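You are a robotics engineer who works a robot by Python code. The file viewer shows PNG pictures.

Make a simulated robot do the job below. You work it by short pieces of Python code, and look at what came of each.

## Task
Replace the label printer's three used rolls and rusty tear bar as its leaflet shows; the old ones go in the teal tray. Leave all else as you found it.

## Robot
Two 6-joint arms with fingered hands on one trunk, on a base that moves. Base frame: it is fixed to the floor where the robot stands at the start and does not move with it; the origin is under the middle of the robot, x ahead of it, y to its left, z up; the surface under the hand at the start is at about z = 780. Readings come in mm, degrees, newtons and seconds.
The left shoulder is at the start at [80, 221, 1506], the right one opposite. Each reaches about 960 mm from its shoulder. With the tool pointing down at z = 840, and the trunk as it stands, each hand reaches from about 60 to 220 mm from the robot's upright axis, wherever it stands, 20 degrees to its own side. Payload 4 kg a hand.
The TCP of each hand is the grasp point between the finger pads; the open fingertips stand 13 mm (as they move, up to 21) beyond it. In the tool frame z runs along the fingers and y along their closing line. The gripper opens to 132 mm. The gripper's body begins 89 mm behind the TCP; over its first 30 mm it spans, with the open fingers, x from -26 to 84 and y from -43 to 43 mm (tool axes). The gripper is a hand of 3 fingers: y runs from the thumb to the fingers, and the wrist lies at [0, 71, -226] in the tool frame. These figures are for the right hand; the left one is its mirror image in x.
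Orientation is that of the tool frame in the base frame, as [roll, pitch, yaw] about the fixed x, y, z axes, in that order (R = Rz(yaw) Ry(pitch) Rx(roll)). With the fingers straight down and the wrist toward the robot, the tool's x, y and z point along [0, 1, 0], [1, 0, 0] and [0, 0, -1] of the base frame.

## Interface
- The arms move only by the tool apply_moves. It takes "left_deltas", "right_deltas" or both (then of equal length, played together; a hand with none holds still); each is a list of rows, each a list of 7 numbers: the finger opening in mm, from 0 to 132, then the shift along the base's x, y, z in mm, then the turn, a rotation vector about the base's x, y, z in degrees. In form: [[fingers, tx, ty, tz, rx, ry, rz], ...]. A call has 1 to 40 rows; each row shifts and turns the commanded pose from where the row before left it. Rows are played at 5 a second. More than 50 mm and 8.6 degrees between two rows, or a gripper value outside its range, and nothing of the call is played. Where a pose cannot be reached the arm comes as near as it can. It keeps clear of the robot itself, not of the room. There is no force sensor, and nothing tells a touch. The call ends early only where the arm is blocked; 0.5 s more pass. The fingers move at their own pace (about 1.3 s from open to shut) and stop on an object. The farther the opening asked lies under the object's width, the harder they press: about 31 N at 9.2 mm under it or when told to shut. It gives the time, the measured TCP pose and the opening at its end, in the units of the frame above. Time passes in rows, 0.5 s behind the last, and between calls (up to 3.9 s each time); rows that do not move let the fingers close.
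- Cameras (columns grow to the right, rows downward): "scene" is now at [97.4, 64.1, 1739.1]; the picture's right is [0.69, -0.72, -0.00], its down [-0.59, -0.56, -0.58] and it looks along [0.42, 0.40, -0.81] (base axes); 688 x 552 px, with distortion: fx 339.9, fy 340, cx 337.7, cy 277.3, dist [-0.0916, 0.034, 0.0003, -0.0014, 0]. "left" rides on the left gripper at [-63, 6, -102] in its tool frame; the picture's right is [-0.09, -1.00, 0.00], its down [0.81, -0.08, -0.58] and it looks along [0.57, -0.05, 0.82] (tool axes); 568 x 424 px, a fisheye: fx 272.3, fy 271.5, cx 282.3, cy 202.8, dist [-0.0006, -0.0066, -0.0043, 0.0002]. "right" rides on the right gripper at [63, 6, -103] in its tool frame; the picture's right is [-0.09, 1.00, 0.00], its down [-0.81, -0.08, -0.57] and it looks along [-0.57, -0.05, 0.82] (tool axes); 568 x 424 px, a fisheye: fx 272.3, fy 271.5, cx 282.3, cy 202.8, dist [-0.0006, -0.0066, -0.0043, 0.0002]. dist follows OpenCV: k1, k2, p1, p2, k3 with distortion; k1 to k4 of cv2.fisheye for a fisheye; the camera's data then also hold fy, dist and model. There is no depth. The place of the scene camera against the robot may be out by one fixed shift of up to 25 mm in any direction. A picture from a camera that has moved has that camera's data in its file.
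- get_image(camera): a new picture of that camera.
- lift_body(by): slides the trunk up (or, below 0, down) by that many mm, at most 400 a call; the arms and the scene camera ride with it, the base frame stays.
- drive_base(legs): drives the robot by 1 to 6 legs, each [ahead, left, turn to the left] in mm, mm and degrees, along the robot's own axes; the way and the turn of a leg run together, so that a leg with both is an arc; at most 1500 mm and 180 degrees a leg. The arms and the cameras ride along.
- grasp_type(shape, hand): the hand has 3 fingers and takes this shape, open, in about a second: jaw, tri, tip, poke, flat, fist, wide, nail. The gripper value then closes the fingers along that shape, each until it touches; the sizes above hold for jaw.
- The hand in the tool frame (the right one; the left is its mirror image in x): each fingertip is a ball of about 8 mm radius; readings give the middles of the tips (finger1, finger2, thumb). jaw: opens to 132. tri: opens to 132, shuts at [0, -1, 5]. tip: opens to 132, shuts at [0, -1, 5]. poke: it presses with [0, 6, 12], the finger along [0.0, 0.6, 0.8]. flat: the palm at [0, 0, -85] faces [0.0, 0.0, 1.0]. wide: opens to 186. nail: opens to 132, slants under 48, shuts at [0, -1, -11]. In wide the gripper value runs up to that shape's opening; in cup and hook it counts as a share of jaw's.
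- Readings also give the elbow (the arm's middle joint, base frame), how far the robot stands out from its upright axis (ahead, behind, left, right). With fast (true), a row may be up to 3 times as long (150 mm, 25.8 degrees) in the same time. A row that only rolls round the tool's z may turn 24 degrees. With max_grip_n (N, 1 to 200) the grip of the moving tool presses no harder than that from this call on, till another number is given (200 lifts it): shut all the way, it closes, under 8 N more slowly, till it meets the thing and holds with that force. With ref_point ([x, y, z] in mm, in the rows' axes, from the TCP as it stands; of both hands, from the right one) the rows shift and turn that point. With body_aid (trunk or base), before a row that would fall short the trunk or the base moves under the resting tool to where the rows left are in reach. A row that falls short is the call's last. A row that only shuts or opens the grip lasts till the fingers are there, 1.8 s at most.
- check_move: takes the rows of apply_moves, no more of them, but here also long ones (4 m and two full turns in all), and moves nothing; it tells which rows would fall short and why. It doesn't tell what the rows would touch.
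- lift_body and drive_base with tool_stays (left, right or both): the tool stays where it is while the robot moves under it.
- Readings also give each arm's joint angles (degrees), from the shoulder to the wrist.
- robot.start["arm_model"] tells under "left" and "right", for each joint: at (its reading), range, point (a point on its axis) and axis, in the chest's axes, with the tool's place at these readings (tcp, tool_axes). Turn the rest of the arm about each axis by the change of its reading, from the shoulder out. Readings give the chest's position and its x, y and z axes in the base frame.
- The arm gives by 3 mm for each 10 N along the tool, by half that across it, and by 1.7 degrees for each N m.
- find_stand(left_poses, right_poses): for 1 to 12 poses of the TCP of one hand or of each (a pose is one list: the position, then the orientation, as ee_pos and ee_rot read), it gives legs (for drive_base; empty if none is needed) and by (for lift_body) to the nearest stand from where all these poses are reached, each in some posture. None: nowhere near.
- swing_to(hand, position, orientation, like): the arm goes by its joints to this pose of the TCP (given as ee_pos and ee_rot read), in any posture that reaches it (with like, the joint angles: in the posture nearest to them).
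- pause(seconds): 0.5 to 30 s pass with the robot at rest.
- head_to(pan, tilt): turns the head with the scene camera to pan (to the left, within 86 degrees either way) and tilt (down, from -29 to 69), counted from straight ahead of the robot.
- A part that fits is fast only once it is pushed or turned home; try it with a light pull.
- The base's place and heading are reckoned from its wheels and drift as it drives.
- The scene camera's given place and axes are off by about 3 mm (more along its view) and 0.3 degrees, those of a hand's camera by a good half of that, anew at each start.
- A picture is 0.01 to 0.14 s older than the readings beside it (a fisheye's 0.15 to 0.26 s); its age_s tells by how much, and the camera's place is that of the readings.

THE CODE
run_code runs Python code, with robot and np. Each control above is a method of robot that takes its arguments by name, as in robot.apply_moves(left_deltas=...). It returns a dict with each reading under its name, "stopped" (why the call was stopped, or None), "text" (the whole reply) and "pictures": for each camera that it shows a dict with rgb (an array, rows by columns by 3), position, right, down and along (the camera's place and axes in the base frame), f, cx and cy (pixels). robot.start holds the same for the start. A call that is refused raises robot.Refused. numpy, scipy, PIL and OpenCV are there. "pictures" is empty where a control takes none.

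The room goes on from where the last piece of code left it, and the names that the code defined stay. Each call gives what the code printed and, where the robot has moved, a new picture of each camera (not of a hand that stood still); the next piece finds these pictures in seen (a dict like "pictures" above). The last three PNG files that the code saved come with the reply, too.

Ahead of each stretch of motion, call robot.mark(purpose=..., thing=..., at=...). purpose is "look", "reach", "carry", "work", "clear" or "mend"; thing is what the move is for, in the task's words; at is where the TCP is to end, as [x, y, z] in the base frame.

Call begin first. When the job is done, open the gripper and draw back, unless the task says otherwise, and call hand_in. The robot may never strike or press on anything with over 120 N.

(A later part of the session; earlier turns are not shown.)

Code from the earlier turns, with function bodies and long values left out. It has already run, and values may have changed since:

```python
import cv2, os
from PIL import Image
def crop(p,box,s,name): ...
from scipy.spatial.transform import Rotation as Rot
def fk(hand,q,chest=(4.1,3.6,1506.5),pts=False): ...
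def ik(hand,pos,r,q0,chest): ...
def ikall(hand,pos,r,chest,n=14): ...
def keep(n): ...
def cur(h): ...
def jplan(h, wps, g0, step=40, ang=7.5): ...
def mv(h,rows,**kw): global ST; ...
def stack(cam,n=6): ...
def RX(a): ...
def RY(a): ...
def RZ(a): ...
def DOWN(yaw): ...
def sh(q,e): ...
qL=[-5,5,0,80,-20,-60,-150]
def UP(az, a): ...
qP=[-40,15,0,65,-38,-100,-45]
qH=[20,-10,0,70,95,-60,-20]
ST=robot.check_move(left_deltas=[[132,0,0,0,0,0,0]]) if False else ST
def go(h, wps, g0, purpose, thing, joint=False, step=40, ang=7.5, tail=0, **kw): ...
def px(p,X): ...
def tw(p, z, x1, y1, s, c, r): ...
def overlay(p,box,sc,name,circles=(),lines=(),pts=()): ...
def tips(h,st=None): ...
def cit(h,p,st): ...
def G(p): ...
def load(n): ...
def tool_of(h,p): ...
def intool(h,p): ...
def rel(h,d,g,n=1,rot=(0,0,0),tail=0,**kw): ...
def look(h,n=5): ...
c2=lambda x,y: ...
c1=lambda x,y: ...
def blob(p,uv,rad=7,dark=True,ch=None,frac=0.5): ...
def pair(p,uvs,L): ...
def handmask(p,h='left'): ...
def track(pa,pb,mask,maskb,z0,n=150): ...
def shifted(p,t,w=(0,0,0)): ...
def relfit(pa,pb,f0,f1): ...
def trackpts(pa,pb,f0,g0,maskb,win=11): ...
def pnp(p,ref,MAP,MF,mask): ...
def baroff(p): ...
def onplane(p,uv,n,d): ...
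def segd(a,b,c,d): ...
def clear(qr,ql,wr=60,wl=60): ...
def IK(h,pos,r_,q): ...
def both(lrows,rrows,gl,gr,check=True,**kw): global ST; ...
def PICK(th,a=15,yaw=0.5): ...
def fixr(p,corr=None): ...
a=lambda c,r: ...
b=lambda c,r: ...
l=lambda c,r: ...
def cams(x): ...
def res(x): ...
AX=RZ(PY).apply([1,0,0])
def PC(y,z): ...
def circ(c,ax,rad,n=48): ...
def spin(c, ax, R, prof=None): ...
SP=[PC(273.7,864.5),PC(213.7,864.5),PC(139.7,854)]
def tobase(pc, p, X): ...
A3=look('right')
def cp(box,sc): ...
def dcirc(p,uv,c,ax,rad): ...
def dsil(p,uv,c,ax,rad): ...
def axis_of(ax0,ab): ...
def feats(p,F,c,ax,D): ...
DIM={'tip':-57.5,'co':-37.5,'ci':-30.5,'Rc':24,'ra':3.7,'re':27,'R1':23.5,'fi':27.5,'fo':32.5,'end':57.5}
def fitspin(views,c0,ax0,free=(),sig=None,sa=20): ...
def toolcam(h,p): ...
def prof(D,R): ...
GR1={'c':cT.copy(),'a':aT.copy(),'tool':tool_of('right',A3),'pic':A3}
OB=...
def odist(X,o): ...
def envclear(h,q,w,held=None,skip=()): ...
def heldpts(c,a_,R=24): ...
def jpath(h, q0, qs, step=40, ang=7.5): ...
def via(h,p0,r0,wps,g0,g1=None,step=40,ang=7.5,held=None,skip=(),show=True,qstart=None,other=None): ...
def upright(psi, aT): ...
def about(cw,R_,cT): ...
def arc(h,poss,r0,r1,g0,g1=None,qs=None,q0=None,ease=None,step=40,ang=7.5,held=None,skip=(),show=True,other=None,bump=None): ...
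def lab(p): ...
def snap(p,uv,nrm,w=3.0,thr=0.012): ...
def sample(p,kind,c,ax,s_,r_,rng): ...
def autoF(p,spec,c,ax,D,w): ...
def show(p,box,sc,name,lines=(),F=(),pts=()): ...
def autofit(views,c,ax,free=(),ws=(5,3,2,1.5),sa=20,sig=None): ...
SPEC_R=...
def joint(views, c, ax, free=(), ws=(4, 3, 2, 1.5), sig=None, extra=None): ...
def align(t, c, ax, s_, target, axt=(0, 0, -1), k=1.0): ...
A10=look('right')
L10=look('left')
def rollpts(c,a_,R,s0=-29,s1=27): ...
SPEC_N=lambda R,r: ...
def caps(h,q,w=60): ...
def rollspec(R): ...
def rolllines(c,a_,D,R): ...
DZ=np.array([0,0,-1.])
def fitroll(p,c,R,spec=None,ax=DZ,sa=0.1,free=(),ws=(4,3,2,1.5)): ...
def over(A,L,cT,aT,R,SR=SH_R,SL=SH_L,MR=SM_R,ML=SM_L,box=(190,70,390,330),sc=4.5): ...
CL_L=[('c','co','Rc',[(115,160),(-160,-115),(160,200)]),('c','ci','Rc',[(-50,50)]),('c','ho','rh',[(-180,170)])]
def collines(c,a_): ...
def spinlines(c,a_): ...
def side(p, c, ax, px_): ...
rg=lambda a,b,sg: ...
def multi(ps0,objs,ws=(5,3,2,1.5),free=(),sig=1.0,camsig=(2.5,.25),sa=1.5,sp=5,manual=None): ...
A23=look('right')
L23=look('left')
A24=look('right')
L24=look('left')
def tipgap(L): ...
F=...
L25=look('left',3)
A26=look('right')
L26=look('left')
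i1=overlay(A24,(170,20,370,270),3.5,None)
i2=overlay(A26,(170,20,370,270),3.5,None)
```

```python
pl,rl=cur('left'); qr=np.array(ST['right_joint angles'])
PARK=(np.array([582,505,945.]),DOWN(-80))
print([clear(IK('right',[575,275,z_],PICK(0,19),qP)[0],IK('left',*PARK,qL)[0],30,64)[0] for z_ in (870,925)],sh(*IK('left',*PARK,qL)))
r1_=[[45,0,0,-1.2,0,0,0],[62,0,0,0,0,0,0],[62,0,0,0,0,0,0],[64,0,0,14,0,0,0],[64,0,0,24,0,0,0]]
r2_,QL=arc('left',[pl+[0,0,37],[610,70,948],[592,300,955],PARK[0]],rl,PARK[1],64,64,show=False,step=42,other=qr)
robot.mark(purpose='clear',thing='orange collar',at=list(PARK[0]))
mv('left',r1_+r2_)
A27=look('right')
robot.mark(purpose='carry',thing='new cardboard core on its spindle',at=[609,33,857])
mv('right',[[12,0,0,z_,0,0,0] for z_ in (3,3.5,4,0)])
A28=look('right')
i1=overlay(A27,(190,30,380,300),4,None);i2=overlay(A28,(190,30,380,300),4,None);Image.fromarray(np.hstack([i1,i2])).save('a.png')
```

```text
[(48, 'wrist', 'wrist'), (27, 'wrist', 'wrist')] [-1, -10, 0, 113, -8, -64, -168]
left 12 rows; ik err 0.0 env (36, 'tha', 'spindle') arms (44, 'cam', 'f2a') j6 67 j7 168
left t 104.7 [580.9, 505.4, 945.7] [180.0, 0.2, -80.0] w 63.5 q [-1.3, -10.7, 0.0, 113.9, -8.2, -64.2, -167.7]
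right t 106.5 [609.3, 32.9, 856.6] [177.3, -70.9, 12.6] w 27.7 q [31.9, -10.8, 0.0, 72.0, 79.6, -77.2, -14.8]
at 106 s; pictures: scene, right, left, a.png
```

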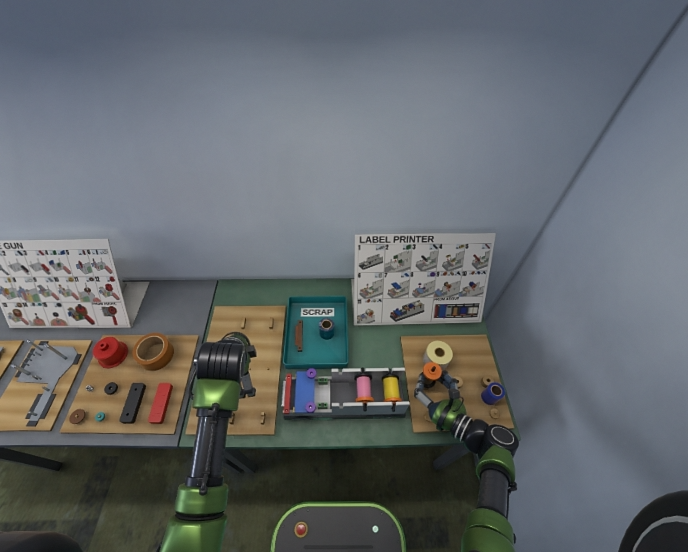

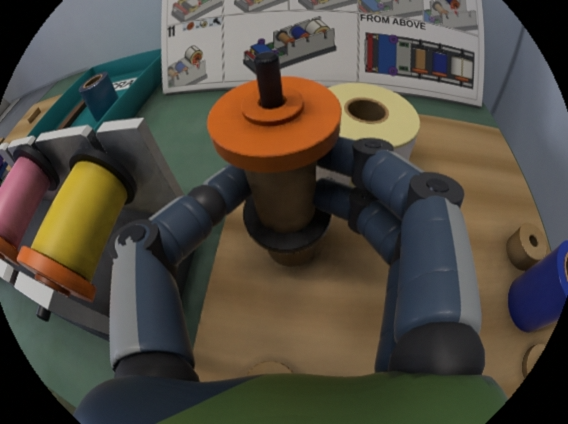

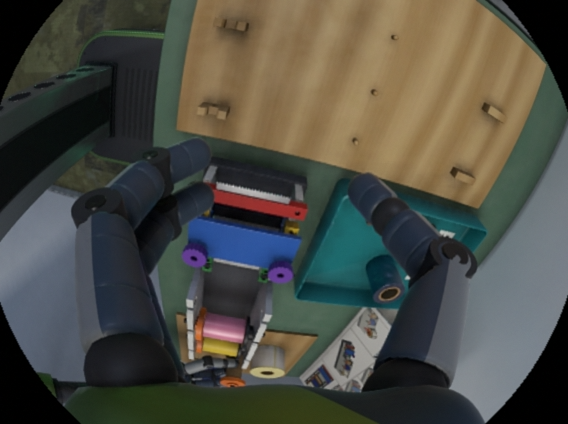

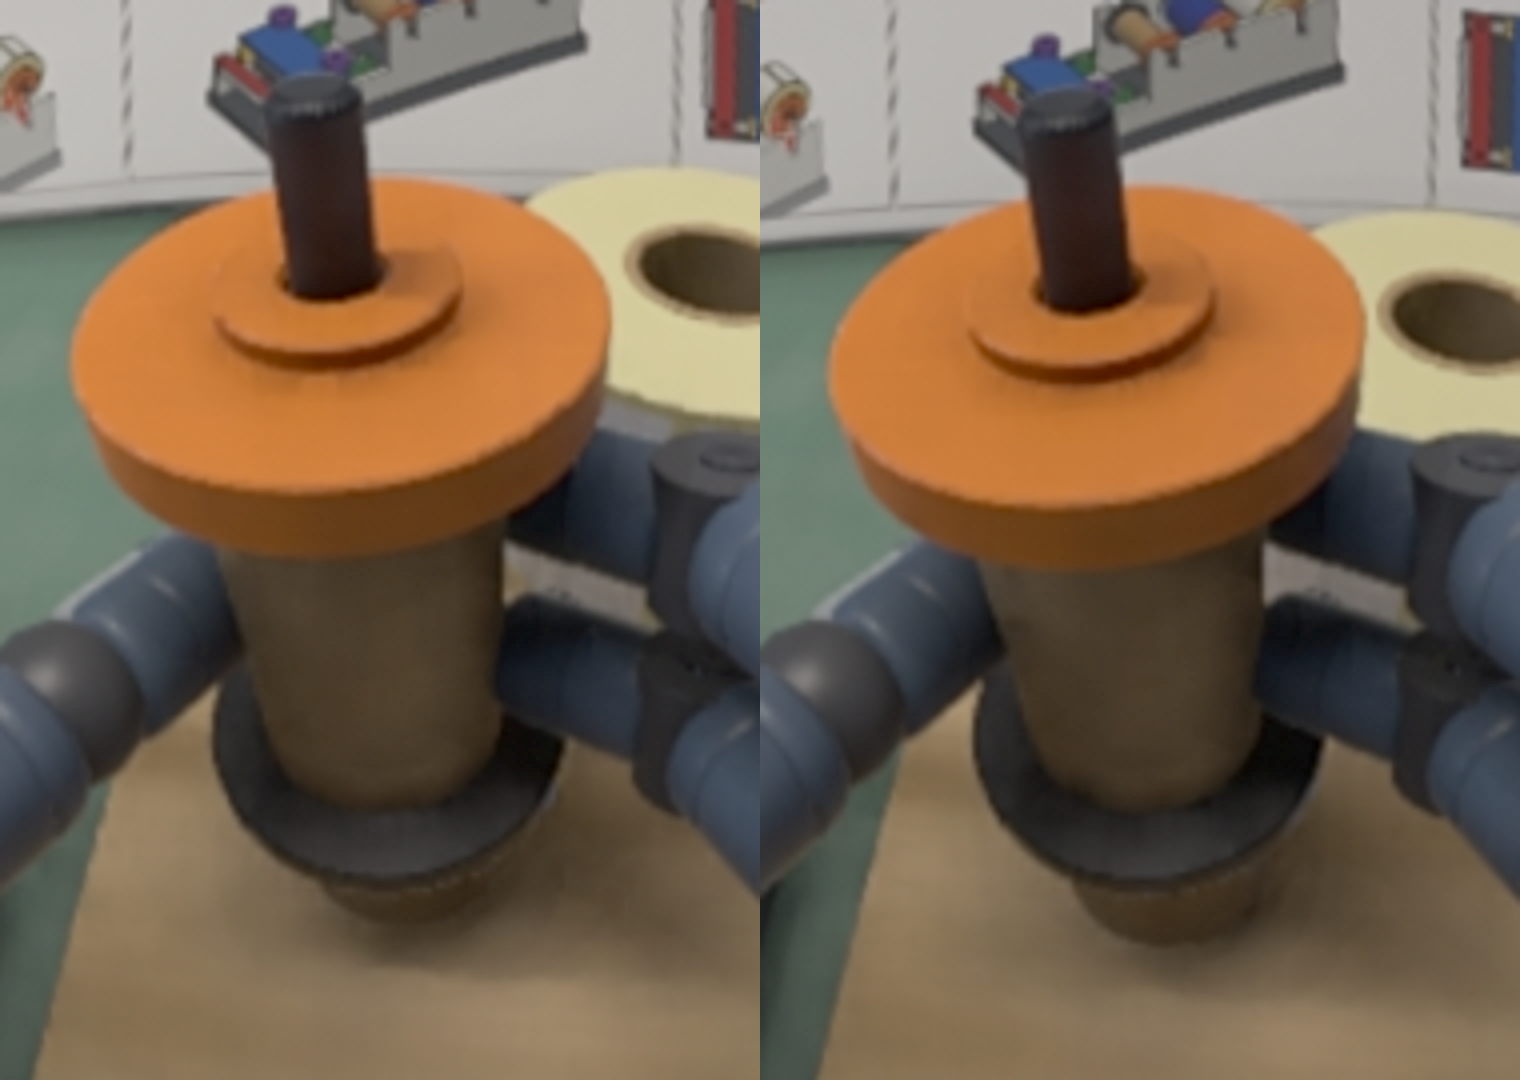

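```python
for n in ['DIM','SPEC_R','SPEC_L','SPEC_T','SPEC_T2','SH','SH_R','SH_L','SM_R','SM_L','CL_L','CL_R','SB_R','SB_L','RCORR','OB','qP','qH','qT','qL','cT2','aT2','SP','AX','SPN']:
    print(n,globals().get(n))
S0=stack('scene',3); Image.fromarray(S0['rgb']).resize((1376,1104),Image.LANCZOS).save('s.png')
A29=look('right',4); Image.fromarray(A29['rgb']).resize((1136,848),Image.LANCZOS).save('a.png')
L29=look('left',4); Image.fromarray(L29['rgb']).resize((1136,848),Image.LANCZOS).save('b.png')
```

```text
DIM {'tip': -58.8, 'co': -38.1, 'ci': -30.6, 'Rc': 24, 'ra': 3.7, 're': 26.5, 'R1': 23.6, 'fi': 26.8, 'fo': 31.6, 'end': 56.2, 'ho': -40.9, 'Rh': 11, 'Rn': 15.3, 'Rb': 12.9, 'top': -29.5, 'bot': 26.2, 'Rm': 12.0, 'mt': -30.5, 'Rmt': 10.2, 'rh': 4.5, 'ct': -29.0}
SPEC_R [('c', 'co', 'Rc', [(-150, 150)]), ('c', 'ci', 'Rc', [(-65, 65)]), ('c', 'tip', 'ra', [(100, 260)]), ('s', 0, 'ra', [(1, -55, -44), (-1, -55, -44)]), ('s', 0, 'R1', [(1, -27, -20), (-1, -27, -15), (1, 20, 26), (-1, 12, 26)]), ('c', 'fo', 'Rc', [(-60, 60)])]
SPEC_L [('c', 'co', 'Rc', [(-150, 150)]), ('c', 'ci', 'Rc', [(-65, 65)]), ('c', 'tip', 'ra', [(100, 260)]), ('s', 0, 'ra', [(1, -55, -44), (-1, -55, -44)]), ('s', 0, 'R1', [(1, -27, -10), (-1, -27, -10)]), ('c', 'fo', 'Rc', [(-60, -20), (20, 60)]), ('c', 'end', 'ra', [(-50, 50)]), ('s', 0, 'ra', [(1, 54, 57), (-1, 54, 57)])]
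SPEC_T [('c', 'co', 'Rc', [(85, 160), (-160, -85)]), ('c', 'ci', 'Rc', [(-60, 60)]), ('c', 'tip', 'ra', [(100, 260)]), ('s', 0, 'ra', [(1, -55, -48), (-1, -55, -48)])]
SPEC_T2 [('c', 'co', 'Rc', [(115, 160), (-160, -115)]), ('c', 'ci', 'Rc', [(-50, 50)]), ('c', 'tip', 'ra', [(100, 260)]), ('s', 0, 'ra', [(1, -55, -48), (-1, -55, -48)])]
SH [('c', 'top', 'Rn', [(-100, 100)]), ('c', 'top', 'Rb', [(-170, 170)]), ('s', 0, 'Rn', [(1, -27, -22), (-1, -27, -22), (1, 21, 25), (-1, 21, 25)]), ('c', 'bot', 'Rn', [(-60, 60)])]
SH_R [('c', 'top', 'Rn', [(-170, 170)]), ('c', 'top', 'Rb', [(-170, 170)]), ('s', 0, 'Rn', [(1, -27, -22), (-1, -27, -22), (1, 21, 25), (-1, 21, 25)]), ('c', 'bot', 'Rn', [(-60, 60)])]
SH_L [('c', 'top', 'Rn', [(-170, 170)]), ('s', 0, 'Rn', [(1, -25, -12), (-1, -25, -12), (1, 15, 25), (-1, 15, 25)]), ('c', 'bot', 'Rn', [(-60, 60)])]
SM_R [('c', 'fi', 'Rc', [(90, 125), (-125, -90)]), ('c', 'fo', 'Rc', [(-65, 65)]), ('s', 0, 'Rm', [(1, -18, 5), (-1, -18, 5)]), ('c', 'fi', 'Rm', [(-60, 60)])]
SM_L [('c', 'fi', 'Rc', [(90, 130), (-130, -90)]), ('c', 'fo', 'Rc', [(-30, 30)]), ('s', 0, 'Rm', [(1, -25, 5), (-1, -25, 5)])]
CL_L [('c', 'co', 'Rc', [(115, 160), (-160, -115), (160, 200)]), ('c', 'ci', 'Rc', [(-50, 50)]), ('c', 'ho', 'rh', [(-180, 170)])]
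CL_R [('c', 'co', 'Rc', [(-75, 0)]), ('c', 'ci', 'Rc', [(-75, 0)]), ('s', 0, 'Rc', [(np.float64(-1.0), -36.5, -32)])]
SB_R [('s', 0, 'ra', [(1, -52, -40), (-1, -52, -40)]), ('c', 'ct', 'Rn', [(60, 110), (-110, -60)]), ('c', 'ct', 'Rb', [(-100, 100)])]
SB_L [('c', 'fo', 'Rc', [(-15, 60)]), ('c', 'fi', 'Rc', [(85, 105)]), ('c', 'ct', 'Rb', [(-30, 30)])]
RCORR [-2.9 -0.7 -1. ]
OB {'printer': ('b', [522, 97, 780], [629, 432, 890]), 'label': ('c', [690, -10], 38, 843), 'core': ('c', [669, -90], 15, 843), 'blue': ('c', [573, -150], 22.5, 843), 'table': ('b', [452, -200, 700], [1000, 1500, 787]), 'h1': ('c', [615, 35], 16, 806), 'h2': ('c', [615, -58], 16, 806), 'h3': ('c', [616, -151], 16, 806), 'p1': ('c', [521, 35], 12, 802), 'p2': ('c', [521, -58], 12, 802), 'p3': ('c', [521, -151], 12, 802), 'trayN': ('b', [663, 252, 780], [669, 441, 817]), 'trayR': ('b', [663, 252, 780], [900, 258, 817]), 'trayL': ('b', [663, 435, 780], [900, 441, 817]), 'trayF': ('b', [896, 252, 780], [902, 441, 817]), 'spindle': ('c', [615, 35], 5, 906), 'mand': ('c', [615, 35], 12, 878), 'flange': ('c', [615, 35], 24, 820)}
qP [-40, 15, 0, 65, -38, -100, -45]
qH [20, -10, 0, 70, 95, -60, -20]
qT [-20, 27, 0, 40, 55, -55, 40]
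qL [-5, 5, 0, 80, -20, -60, -150]
cT2 [-0.72  0.29  5.26]
aT2 [-0.95 -0.02  0.32]
SP [array([573.85, 273.7 , 864.5 ]), array([574.48, 213.7 , 864.5 ]), array([575.25, 139.7 , 854.  ])]
AX [1.   0.01 0.  ]
SPN [615.   35.3 846.1]
at 106 s; pictures: s.png, a.png, b.png
```

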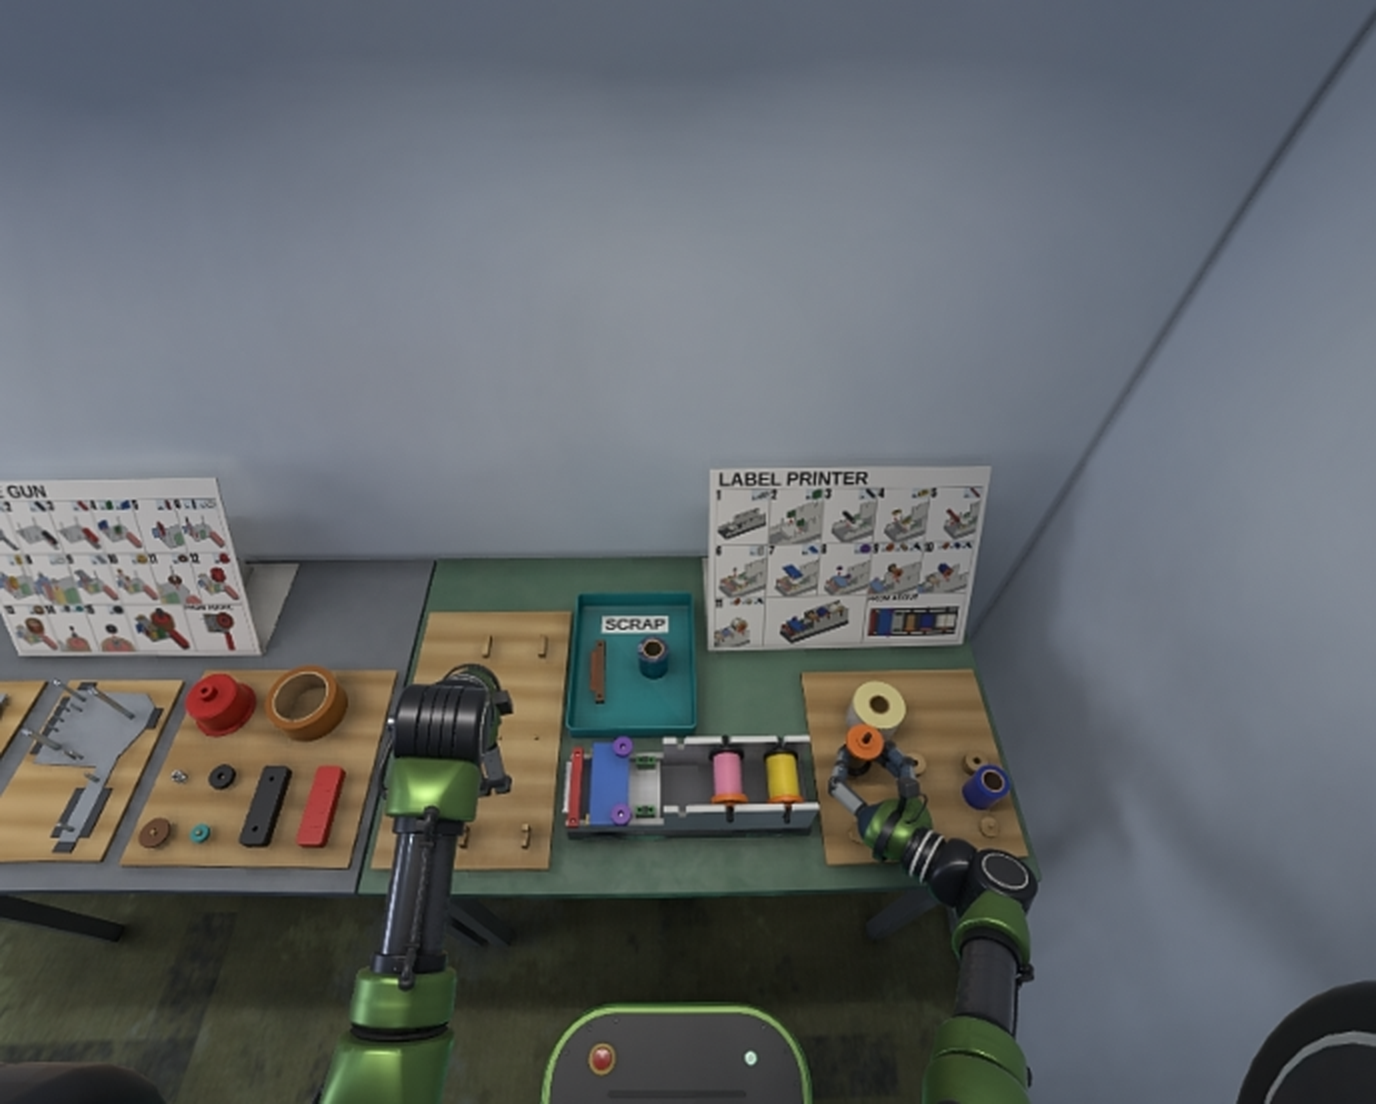

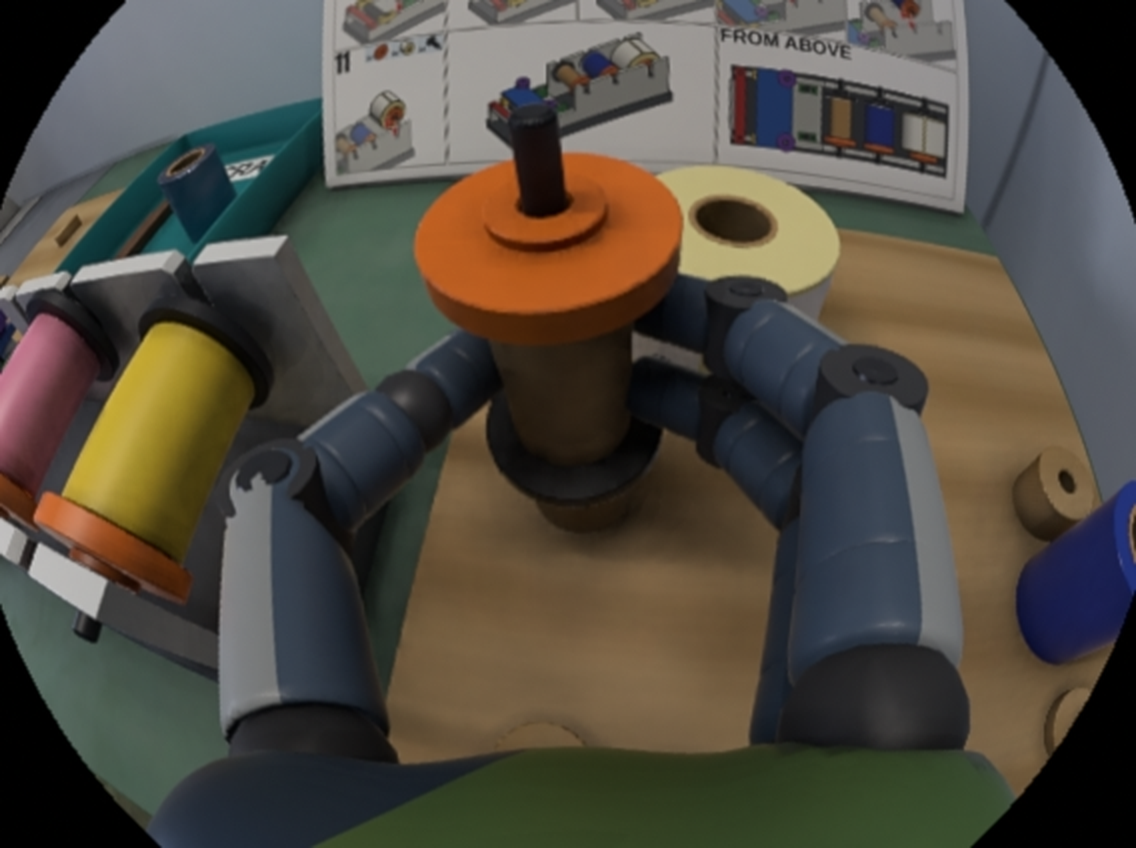

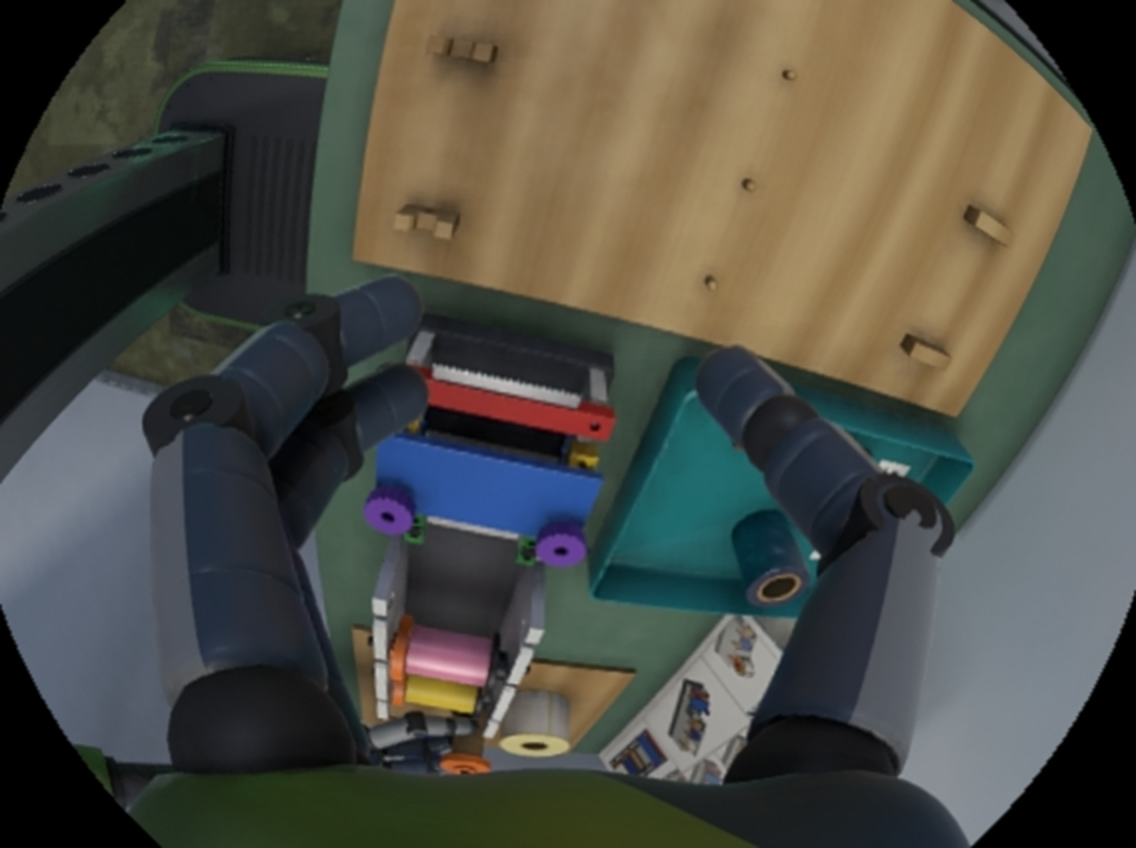

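```python
DIM['Rn']=15.3
t,R_=tool_of('right',A29); Ac=fixr(A29)
SP_H=[('c','co','Rc',[(-150,150)]),('c','ci','Rc',[(-65,65)]),('c','tip','ra',[(100,260)]),('s',0,'ra',[(1,-55,-44),(-1,-55,-44)]),('s',0,'Rn',[(1,10,22),(-1,5,22)]),('c','fo','Rc',[(-70,70)]),('c','fi','Rn',[(-60,60)])]
c,a_,D,F=autofit([(Ac,SP_H)],t+R_.apply([-1.7,0.2,4]),DZ,sa=5)
print(c,a_); cS=R_.inv().apply(c-t); aS=R_.inv().apply(a_); print('in tool',cS,aS,np.degrees(np.arctan2(aS[2],-aS[0])),np.degrees(np.arcsin(aS[1])))
show(Ac,(190,30,370,290),4.5,'a.png',[circ(c+a_*s_,a_,r_) for s_,r_ in ((26.8,24),(31.6,24),(-58.8,3.7),(-38.1,24),(-30.6,24),(-40.9,11),(26.2,15.3))],F[0])
print(t,cur('right'))
print(GR1)
# seated spindle 1 in the first pick's picture
try:
    t3,R3=tool_of('right',A3); c3,a3,D3,F3=autofit([(fixr(A3),SPEC_R)],[576.8,275.1,865.6],AX,sa=3); print('A3',t3,c3,a3)
except Exception as e: print(e)
```

```text
rms px 0.43277152790672846 sd [0.07 0.04 0.07 0.06 0.06] {}
[614.21  34.74 854.35] [ 0.03 -0.   -1.  ]
in tool [-0.68 -0.61  5.29] [-0.93 -0.01  0.35] 20.779847904168534 -0.43106023658183873
[609.62  33.35 856.74] (array([609.3,  32.9, 856.6]), Rotation.from_matrix(array([[ 0.32,  0.17,  0.93],
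                            [ 0.07, -0.98,  0.16],
                            [ 0.94,  0.02, -0.33]])))
{'c': array([3.38, 0.17, 3.99]), 'a': array([-0.96,  0.  ,  0.27]), 'tool': (array([578.91, 276.5 , 870.82]), Rotation.from_matrix(array([[-0.97, -0.01,  0.26],
                            [-0.07,  0.97, -0.21],
                            [-0.25, -0.22, -0.94]]))), 'pic': {'position': array([491.6, 300.2, 950.4]), 'right': array([ 0.08,  0.98, -0.2 ]), 'down': array([0.64, 0.1 , 0.76]), 'along': array([ 0.76, -0.19, -0.62]), 'f': 272.3, 'cx': 282.3, 'cy': 202.8, 'fy': 271.5, 'dist': array([-0.  , -0.01, -0.  ,  0.  ]), 'model': 'fisheye', 'age_s': 0.255, 'rgb': array([[[0, 0, 0],
        [0, 0, 0],
        [0, 0, 0],
        ...,
        [0, 0, 0],
        [0, 0, 0],
        [0, 1, 1]],

       [[0, 0, 0],
        [0, 0, 0],
        [0, 0, 0],
        ...,
        [0, 0, 0],
        [0, 1, 0],
        [0, 1, 0]],

       [[0, 0, 0],
        [0, 0, 0],
        [1, 1, 1],
        ...,
        [0, 0, 0],
        [0, 1, 0],
        [0, 0, 0]],

       ...,

       [[0, 0, 0],
        [0, 0, 0],
        [0, 0, 0],
        ...,
        [0, 1, 1],
        [0, 1, 1],
        [0, 0, 0]],

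       [[0, 0, 0],
        [0, 0, 0],
        [0, 1, 0],
        ...,
        [0, 0, 1],
        [0, 0, 0],
        [0, 0, 0]],

       [[0, 1, 0],
        [0, 0, 0],
        [0, 1, 0],
        ...,
        [0, 0, 0],
        [0, 1, 0],
        [0, 1, 0]]], shape=(424, 568, 3), dtype=uint8), 'st': {'stopped': None, 't': 48.4, 'left_ee_pos': [600.9, 581.5, 928.6], 'left_ee_rot': [179.9, -0.2, -62.4], 'left_gripper_width': 69.4, 'left_shape': 'jaw', 'left_fingertips': [[-12.8, 42.5, 5.4], [12.0, 43.2, 5.2], [-0.1, -44.2, 3.8]], 'left_joint angles': [8.3, -6.6, 0.0, 107.3, -13.8, -63.0, -158.3], 'left_elbow': [197.8, 500.4, 1128.1], 'right_ee_pos': [579.3, 276.0, 869.6], 'right_ee_rot': [-166.6, 14.4, -176.0], 'right_gripper_width': 41.4, 'right_shape': 'jaw', 'right_fingertips': [[12.0, 29.6, 5.8], [-12.8, 28.1, 4.7], [0.0, -27.0, 2.5]], 'right_joint angles': [-46.5, 14.0, 0.0, 68.1, -47.7, -110.2, -46.0], 'right_elbow': [283.9, 150.0, 1152.8], "right joints allow a turn about the tool's z of": [10.0, -120.0], 'trunk travel left (down, up)': [-759.0, 81.0], 'robot x, y, heading': [120.0, 282.0, -0.3], 'stands out': [550.0, 290.0, 383.0, 321.0], 'chest position': [121.6, 282.1, 1506.7], 'chest axes': [[1.0, -0.0036, -0.0018], [0.0036, 1.0, -0.0007], [0.0018, 0.0007, 1.0]], 'head pan, tilt': [-0.1, 52.0]}}}
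rms px 0.5996447325560573 sd [0.08 0.07 0.1  0.1  0.11] {}
A3 [578.91 276.5  870.82] [577.73 275.69 866.26] [ 1.    0.02 -0.  ]
at 106 s; pictures: a.png
```

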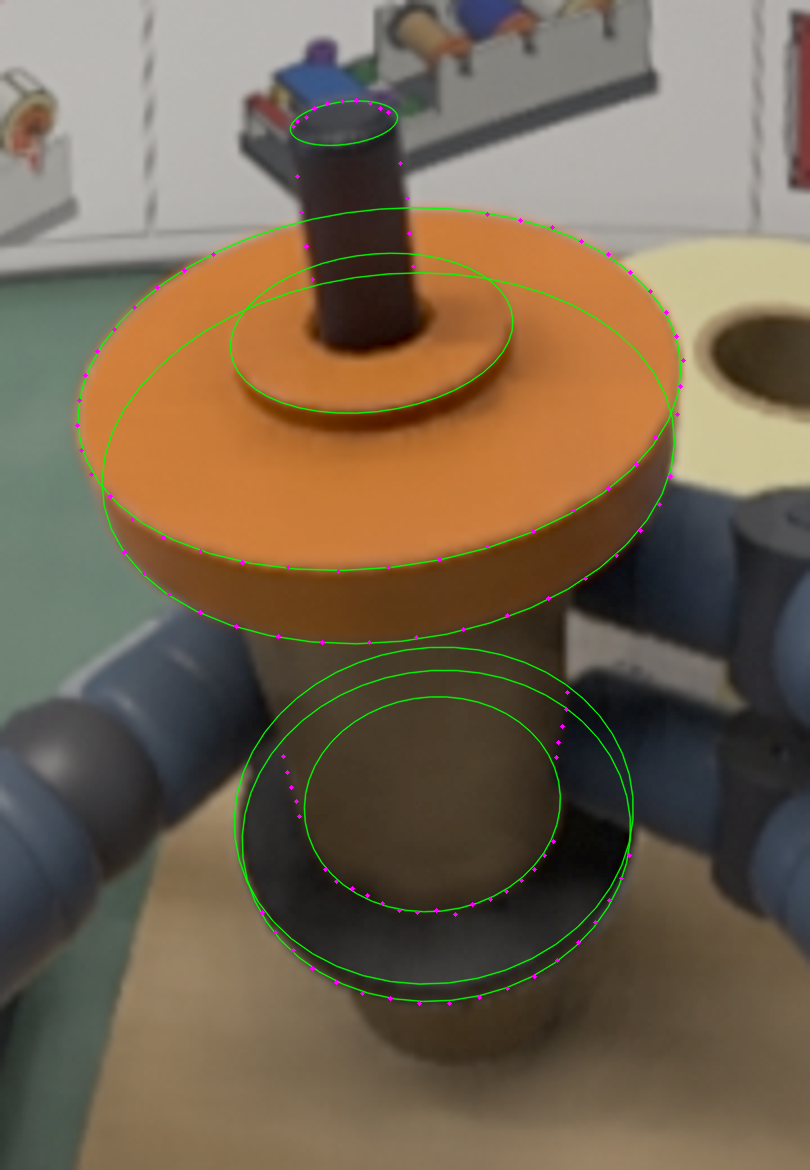

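```python
def lay(th,aT,ax=AX):
    # tool orientation that puts the held axis along ax, rolled th about it
    a=np.degrees(np.arctan2(aT[2],-aT[0])); R0=PICK(th,a,0.6); v=R0.apply(aT); w=np.cross(v,ax); n=np.linalg.norm(w)
    return (Rot.from_rotvec(w/n*np.arcsin(n)) if n>1e-9 else Rot.identity())*R0
C1=np.array([577.3,275.4,865.9])
for th in (-8,0,8):
    Rl1=lay(th,aS)
    for dz in (0,42,65):
        tg=about(C1+[0,0,dz],Rl1,cS); q,e=IK('right',tg,Rl1,qP); print(th,dz,tg,sh(q,e))
for k in ('core','spindle','mand','flange'): OB.pop(k,None)
Rl1=lay(0,aS); p0,r0=cur('right'); hp=heldpts(cS,aS,15.3)
ql=np.array(ST['left_joint angles'])
p1=p0+[0,0,28]
rows,Q=arc('right',[p1,[606,60,938],[595,150,952],[582,240,935],about(C1+[0,0,44],Rl1,cS)],r0,Rl1,12,qs=(qH,qP),bump=[0,0,0,0,0,12,0],held=hp,other=ql,ease=([0,0.08,0.85,1],[0,0.0,0.97,1]))
```

```text
-8 0 [574.77 276.61 870.47] [-47, 9, 0, 75, -47, -106, -42]
-8 42 [574.77 276.61 912.47] [-47, 8, 0, 83, -49, -111, -48]
-8 65 [574.77 276.61 935.47] [-47, 8, 0, 87, -50, -114, -51]
0 0 [574.77 275.96 870.6 ] [-45, 6, 0, 81, -42, -102, -42]
0 42 [574.77 275.96 912.6 ] [-45, 5, 0, 89, -43, -107, -47]
0 65 [574.77 275.96 935.6 ] [-45, 5, 0, 93, -44, -110, -50]
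8 0 [574.78 275.3  870.64] [-41, 2, 0, 87, -36, -97, -43]
8 42 [574.78 275.3  912.64] [-41, 2, 0, 94, -37, -103, -47]
8 65 [574.78 275.3  935.64] [-41, 2, 0, 98, -38, -106, -50]
[608.  46. 922.] [29, -17, 0, 89, 77, -77, -3] (27, 'held', 'printer') (293, 'upper', 'upper')
[606.  56. 935.] [28, -17, 0, 94, 71, -80, -2] (21, 'held', 'printer') (293, 'upper', 'upper')
[606.  63. 939.] [27, -16, 0, 96, 66, -83, -3] (18, 'held', 'printer') (296, 'upper', 'upper')
[605.  70. 942.] [26, -16, 0, 98, 61, -86, -5] (16, 'held', 'printer') (299, 'upper', 'upper')
[604.  78. 944.] [24, -15, 0, 99, 56, -88, -7] (14, 'held', 'printer') (302, 'upper', 'upper')
[603.  85. 945.] [23, -14, 0, 101, 52, -90, -10] (13, 'held', 'printer') (305, 'upper', 'upper')
[602.  92. 947.] [21, -14, 0, 102, 47, -92, -13] (13, 'held', 'printer') (309, 'upper', 'upper')
[601.  99. 948.] [19, -13, 0, 103, 43, -94, -16] (14, 'held', 'printer') (312, 'upper', 'upper')
[600. 106. 949.] [17, -12, 0, 104, 38, -96, -19] (15, 'held', 'printer') (315, 'upper', 'upper')
[600. 114. 950.] [14, -11, 0, 105, 34, -97, -22] (17, 'held', 'printer') (318, 'upper', 'upper')
[599. 121. 951.] [12, -10, 0, 106, 29, -99, -26] (18, 'held', 'printer') (313, 'cam', 'wrist')
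[598. 127. 951.] [10, -9, 0, 106, 25, -100, -29] (19, 'held', 'printer') (308, 'cam', 'wrist')
[597. 134. 952.] [7, -8, 0, 107, 20, -101, -32] (21, 'held', 'printer') (303, 'cam', 'wrist')
[596. 141. 952.] [4, -8, 0, 107, 15, -102, -36] (22, 'held', 'printer') (297, 'cam', 'wrist')
[595. 147. 952.] [1, -7, 0, 108, 11, -103, -39] (23, 'held', 'printer') (292, 'cam', 'wrist')
[594. 154. 952.] [-2, -6, 0, 108, 5, -104, -43] (24, 'held', 'printer') (287, 'cam', 'wrist')
[594. 161. 952.] [-5, -5, 0, 108, 0, -105, -46] (25, 'held', 'printer') (279, 'wrist', 'wrist')
[593. 168. 951.] [-9, -4, 0, 108, -5, -105, -49] (25, 'held', 'printer') (257, 'wrist', 'wrist')
[592. 175. 950.] [-13, -3, 0, 108, -11, -106, -51] (25, 'held', 'printer') (232, 'wrist', 'wrist')
[591. 184. 949.] [-17, -3, 0, 107, -17, -106, -53] (25, 'held', 'printer') (206, 'wrist', 'wrist')
[589. 193. 947.] [-22, -2, 0, 106, -23, -106, -55] (25, 'held', 'printer') (176, 'wrist', 'wrist')
[588. 204. 945.] [-27, -1, 0, 104, -29, -106, -56] (24, 'held', 'printer') (145, 'wrist', 'wrist')
[586. 217. 942.] [-32, 0, 0, 102, -36, -106, -56] (21, 'held', 'printer') (110, 'wrist', 'wrist')
[582. 242. 934.] [-39, 2, 0, 97, -42, -107, -53] (15, 'held', 'printer') (66, 'wrist', 'wrist')
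[575. 276. 915.] [-44, 5, 0, 90, -43, -107, -48] (0, 'held', 'printer') (30, 'wrist', 'wrist')
right 25 rows; ik err 0.0 env (0, 'held', 'printer') arms (30, 'wrist', 'wrist') j6 107 j7 56
at 106 s; pictures: none, as the robot has not moved
```

```python
Rl1=lay(2,aS); tg=about(C1+[0,0,45],Rl1,cS)
rows,Q=arc('right',[p1,[606,60,940],[595,150,953],[581,245,938],tg],r0,Rl1,12,qs=(qH,qP),bump=[0,0,0,0,0,12,0],held=hp,other=ql,ease=([0,0.08,0.85,1],[0,0.0,0.97,1]),show=False)
rows=[[12,0,0,10,0,0,0],[12,0,0,18,0,0,0]]+rows+[[12,0,0,0,0,0,0]]
c=robot.check_move(right_deltas=rows); print(c['text'][:200])
if 'every row' in c['text']:
    robot.mark(purpose='carry',thing='spindle with the new cardboard core, to the first slot',at=[float(x) for x in tg])
    mv('right',rows)
    A30=look('right',5); L30=look('left',5)
    Image.fromarray(A30['rgb']).resize((1136,848),Image.LANCZOS).save('a.png'); crop(L30,(160,230,320,390),6,'b.png')
```

```text
right 25 rows; ik err 0.0 env (0, 'held', 'printer') arms (36, 'wrist', 'wrist') j6 107 j7 56
every row is in reach
right fingertips at the last pose, as now bent (base frame): [[564.0, 296.0, 909.0], [586.0, 296.0, 917.0], [576.0, 255.0, 912.0]]
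right t 112.7 [572.5, 275.3, 917.2] [177.7, 21.0, -179.4] w 28.2 q [-43.8, 2.9, 0.0, 92.9, -41.9, -106.4, -48.2]
at 113 s; pictures: scene, right, a.png, b.png
```

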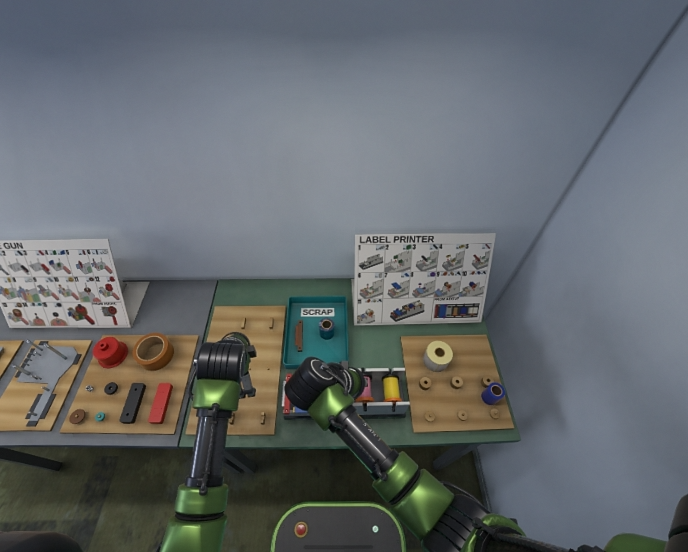

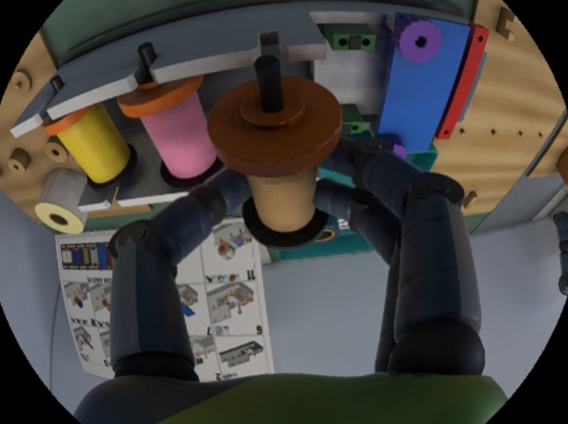

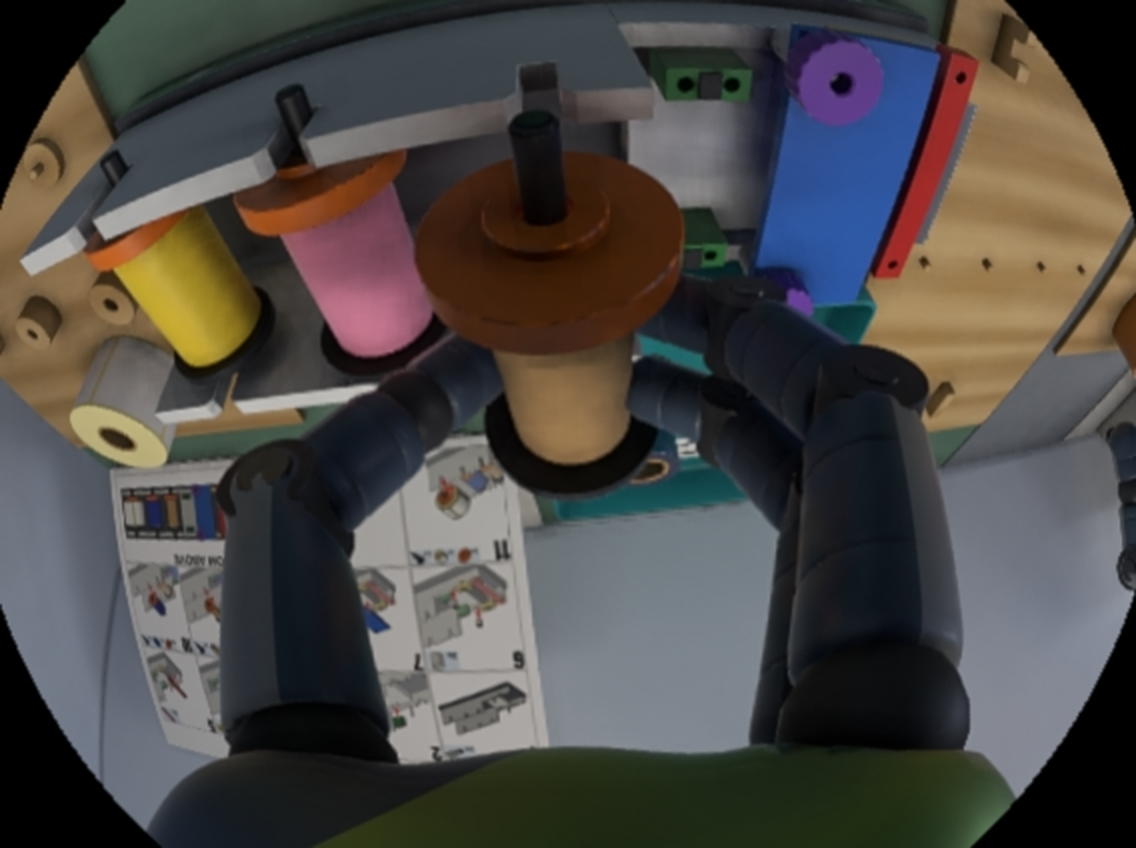

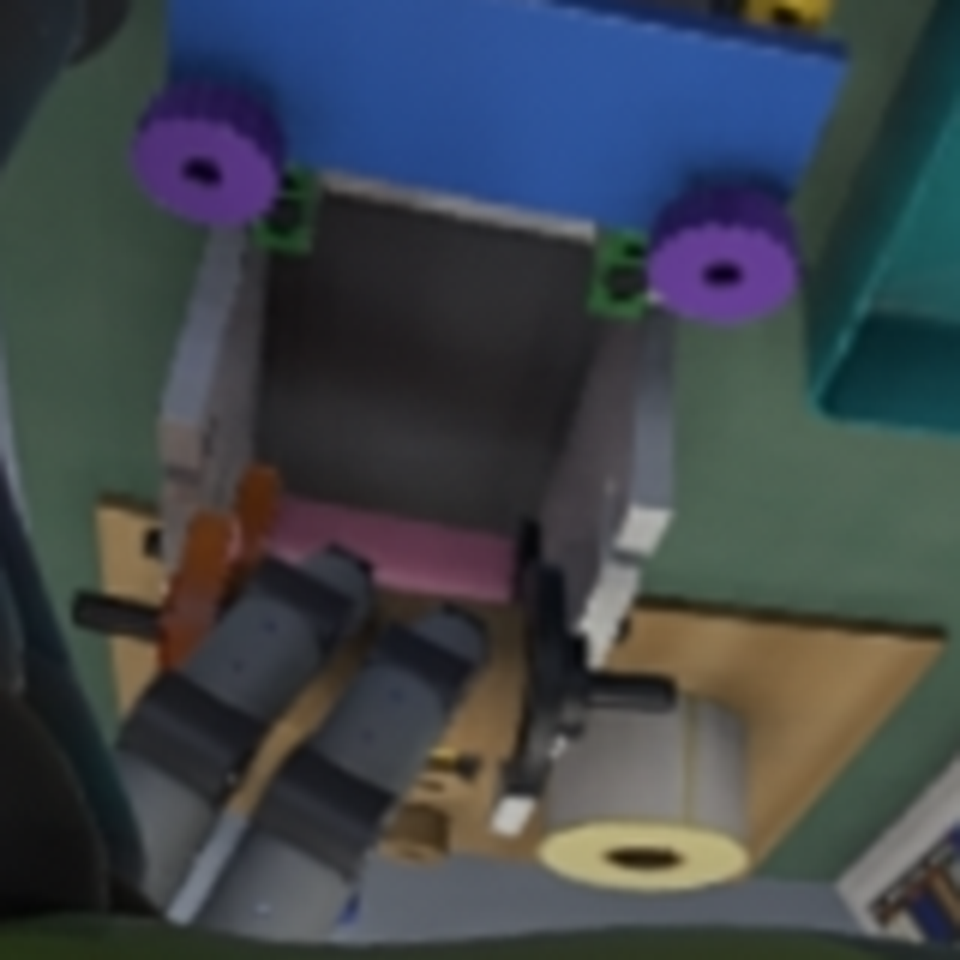

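```python
PO=np.array([573.4,297.7,880.4]); EY=np.array([-AX[1],AX[0],0]); EZ=np.array([0,0,1.])
PW=lambda x,y,z=0: PO+AX*x+EY*y+EZ*z
def seg(a,b,n=12): return np.array(a)+(np.array(b)-np.array(a))*np.linspace(0,1,n)[:,None]
SLY=(-24,-84,-158); SLZ=(-19.6,-19.6,-30.1)
def walllines():
    Ls=[]
    for x in (-49.4,-41.7,41.7,49.4):
        pts=[(0,-60),(0,0)]
        for y,z in zip(SLY,SLZ): pts+=[(y+7,0),(y+4.5,-4),(y+4.5,z),(y-4.5,z),(y-4.5,-4),(y-7,0)]
        pts+=[(-198,0),(-198,-60)]
        Ls.append(np.vstack([seg(PW(x,*a),PW(x,*b)) for a,b in zip(pts[:-1],pts[1:])]))
    return Ls
def sl(c,a_,R): return [circ(c+a_*s_,a_,r_) for s_,r_ in ((26.8,24),(31.6,24),(-58.8,3.7),(56.2,3.7),(-38.1,24),(-30.6,24),(-40.9,11),(26.2,R))]
t,R_=tool_of('right',A30); Ac=fixr(A30)
c,a_,D,F=autofit([(Ac,SP_H)],t+R_.apply(cS),R_.apply(aS),sa=5); print(t,c,a_,R_.inv().apply(c-t),R_.inv().apply(a_))
dm=np.array([3.4,1.6,1.2])
Am=shifted(Ac,-dm)
show(Am,(0,0,400,250),3.4,'a.png',walllines()+sl(c-dm,a_,15.3)+sl(SP[1],AX,17.5)+sl(SP[2],AX,19.5))
show(L30,(160,270,300,390),8,'b.png',walllines()+sl(c-dm,a_,15.3))
crop(A30,(0,0,400,250),3.4,'c.png')
```

```text
rms px 0.5106594632149767 sd [0.07 0.05 0.08 0.07 0.08] {}
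[572.72 275.44 915.6 ] [575.33 274.96 910.87] [ 1.    0.01 -0.04] [-0.75 -0.71  5.32] [-0.92 -0.01  0.39]
at 113 s; pictures: a.png, b.png, c.png
```

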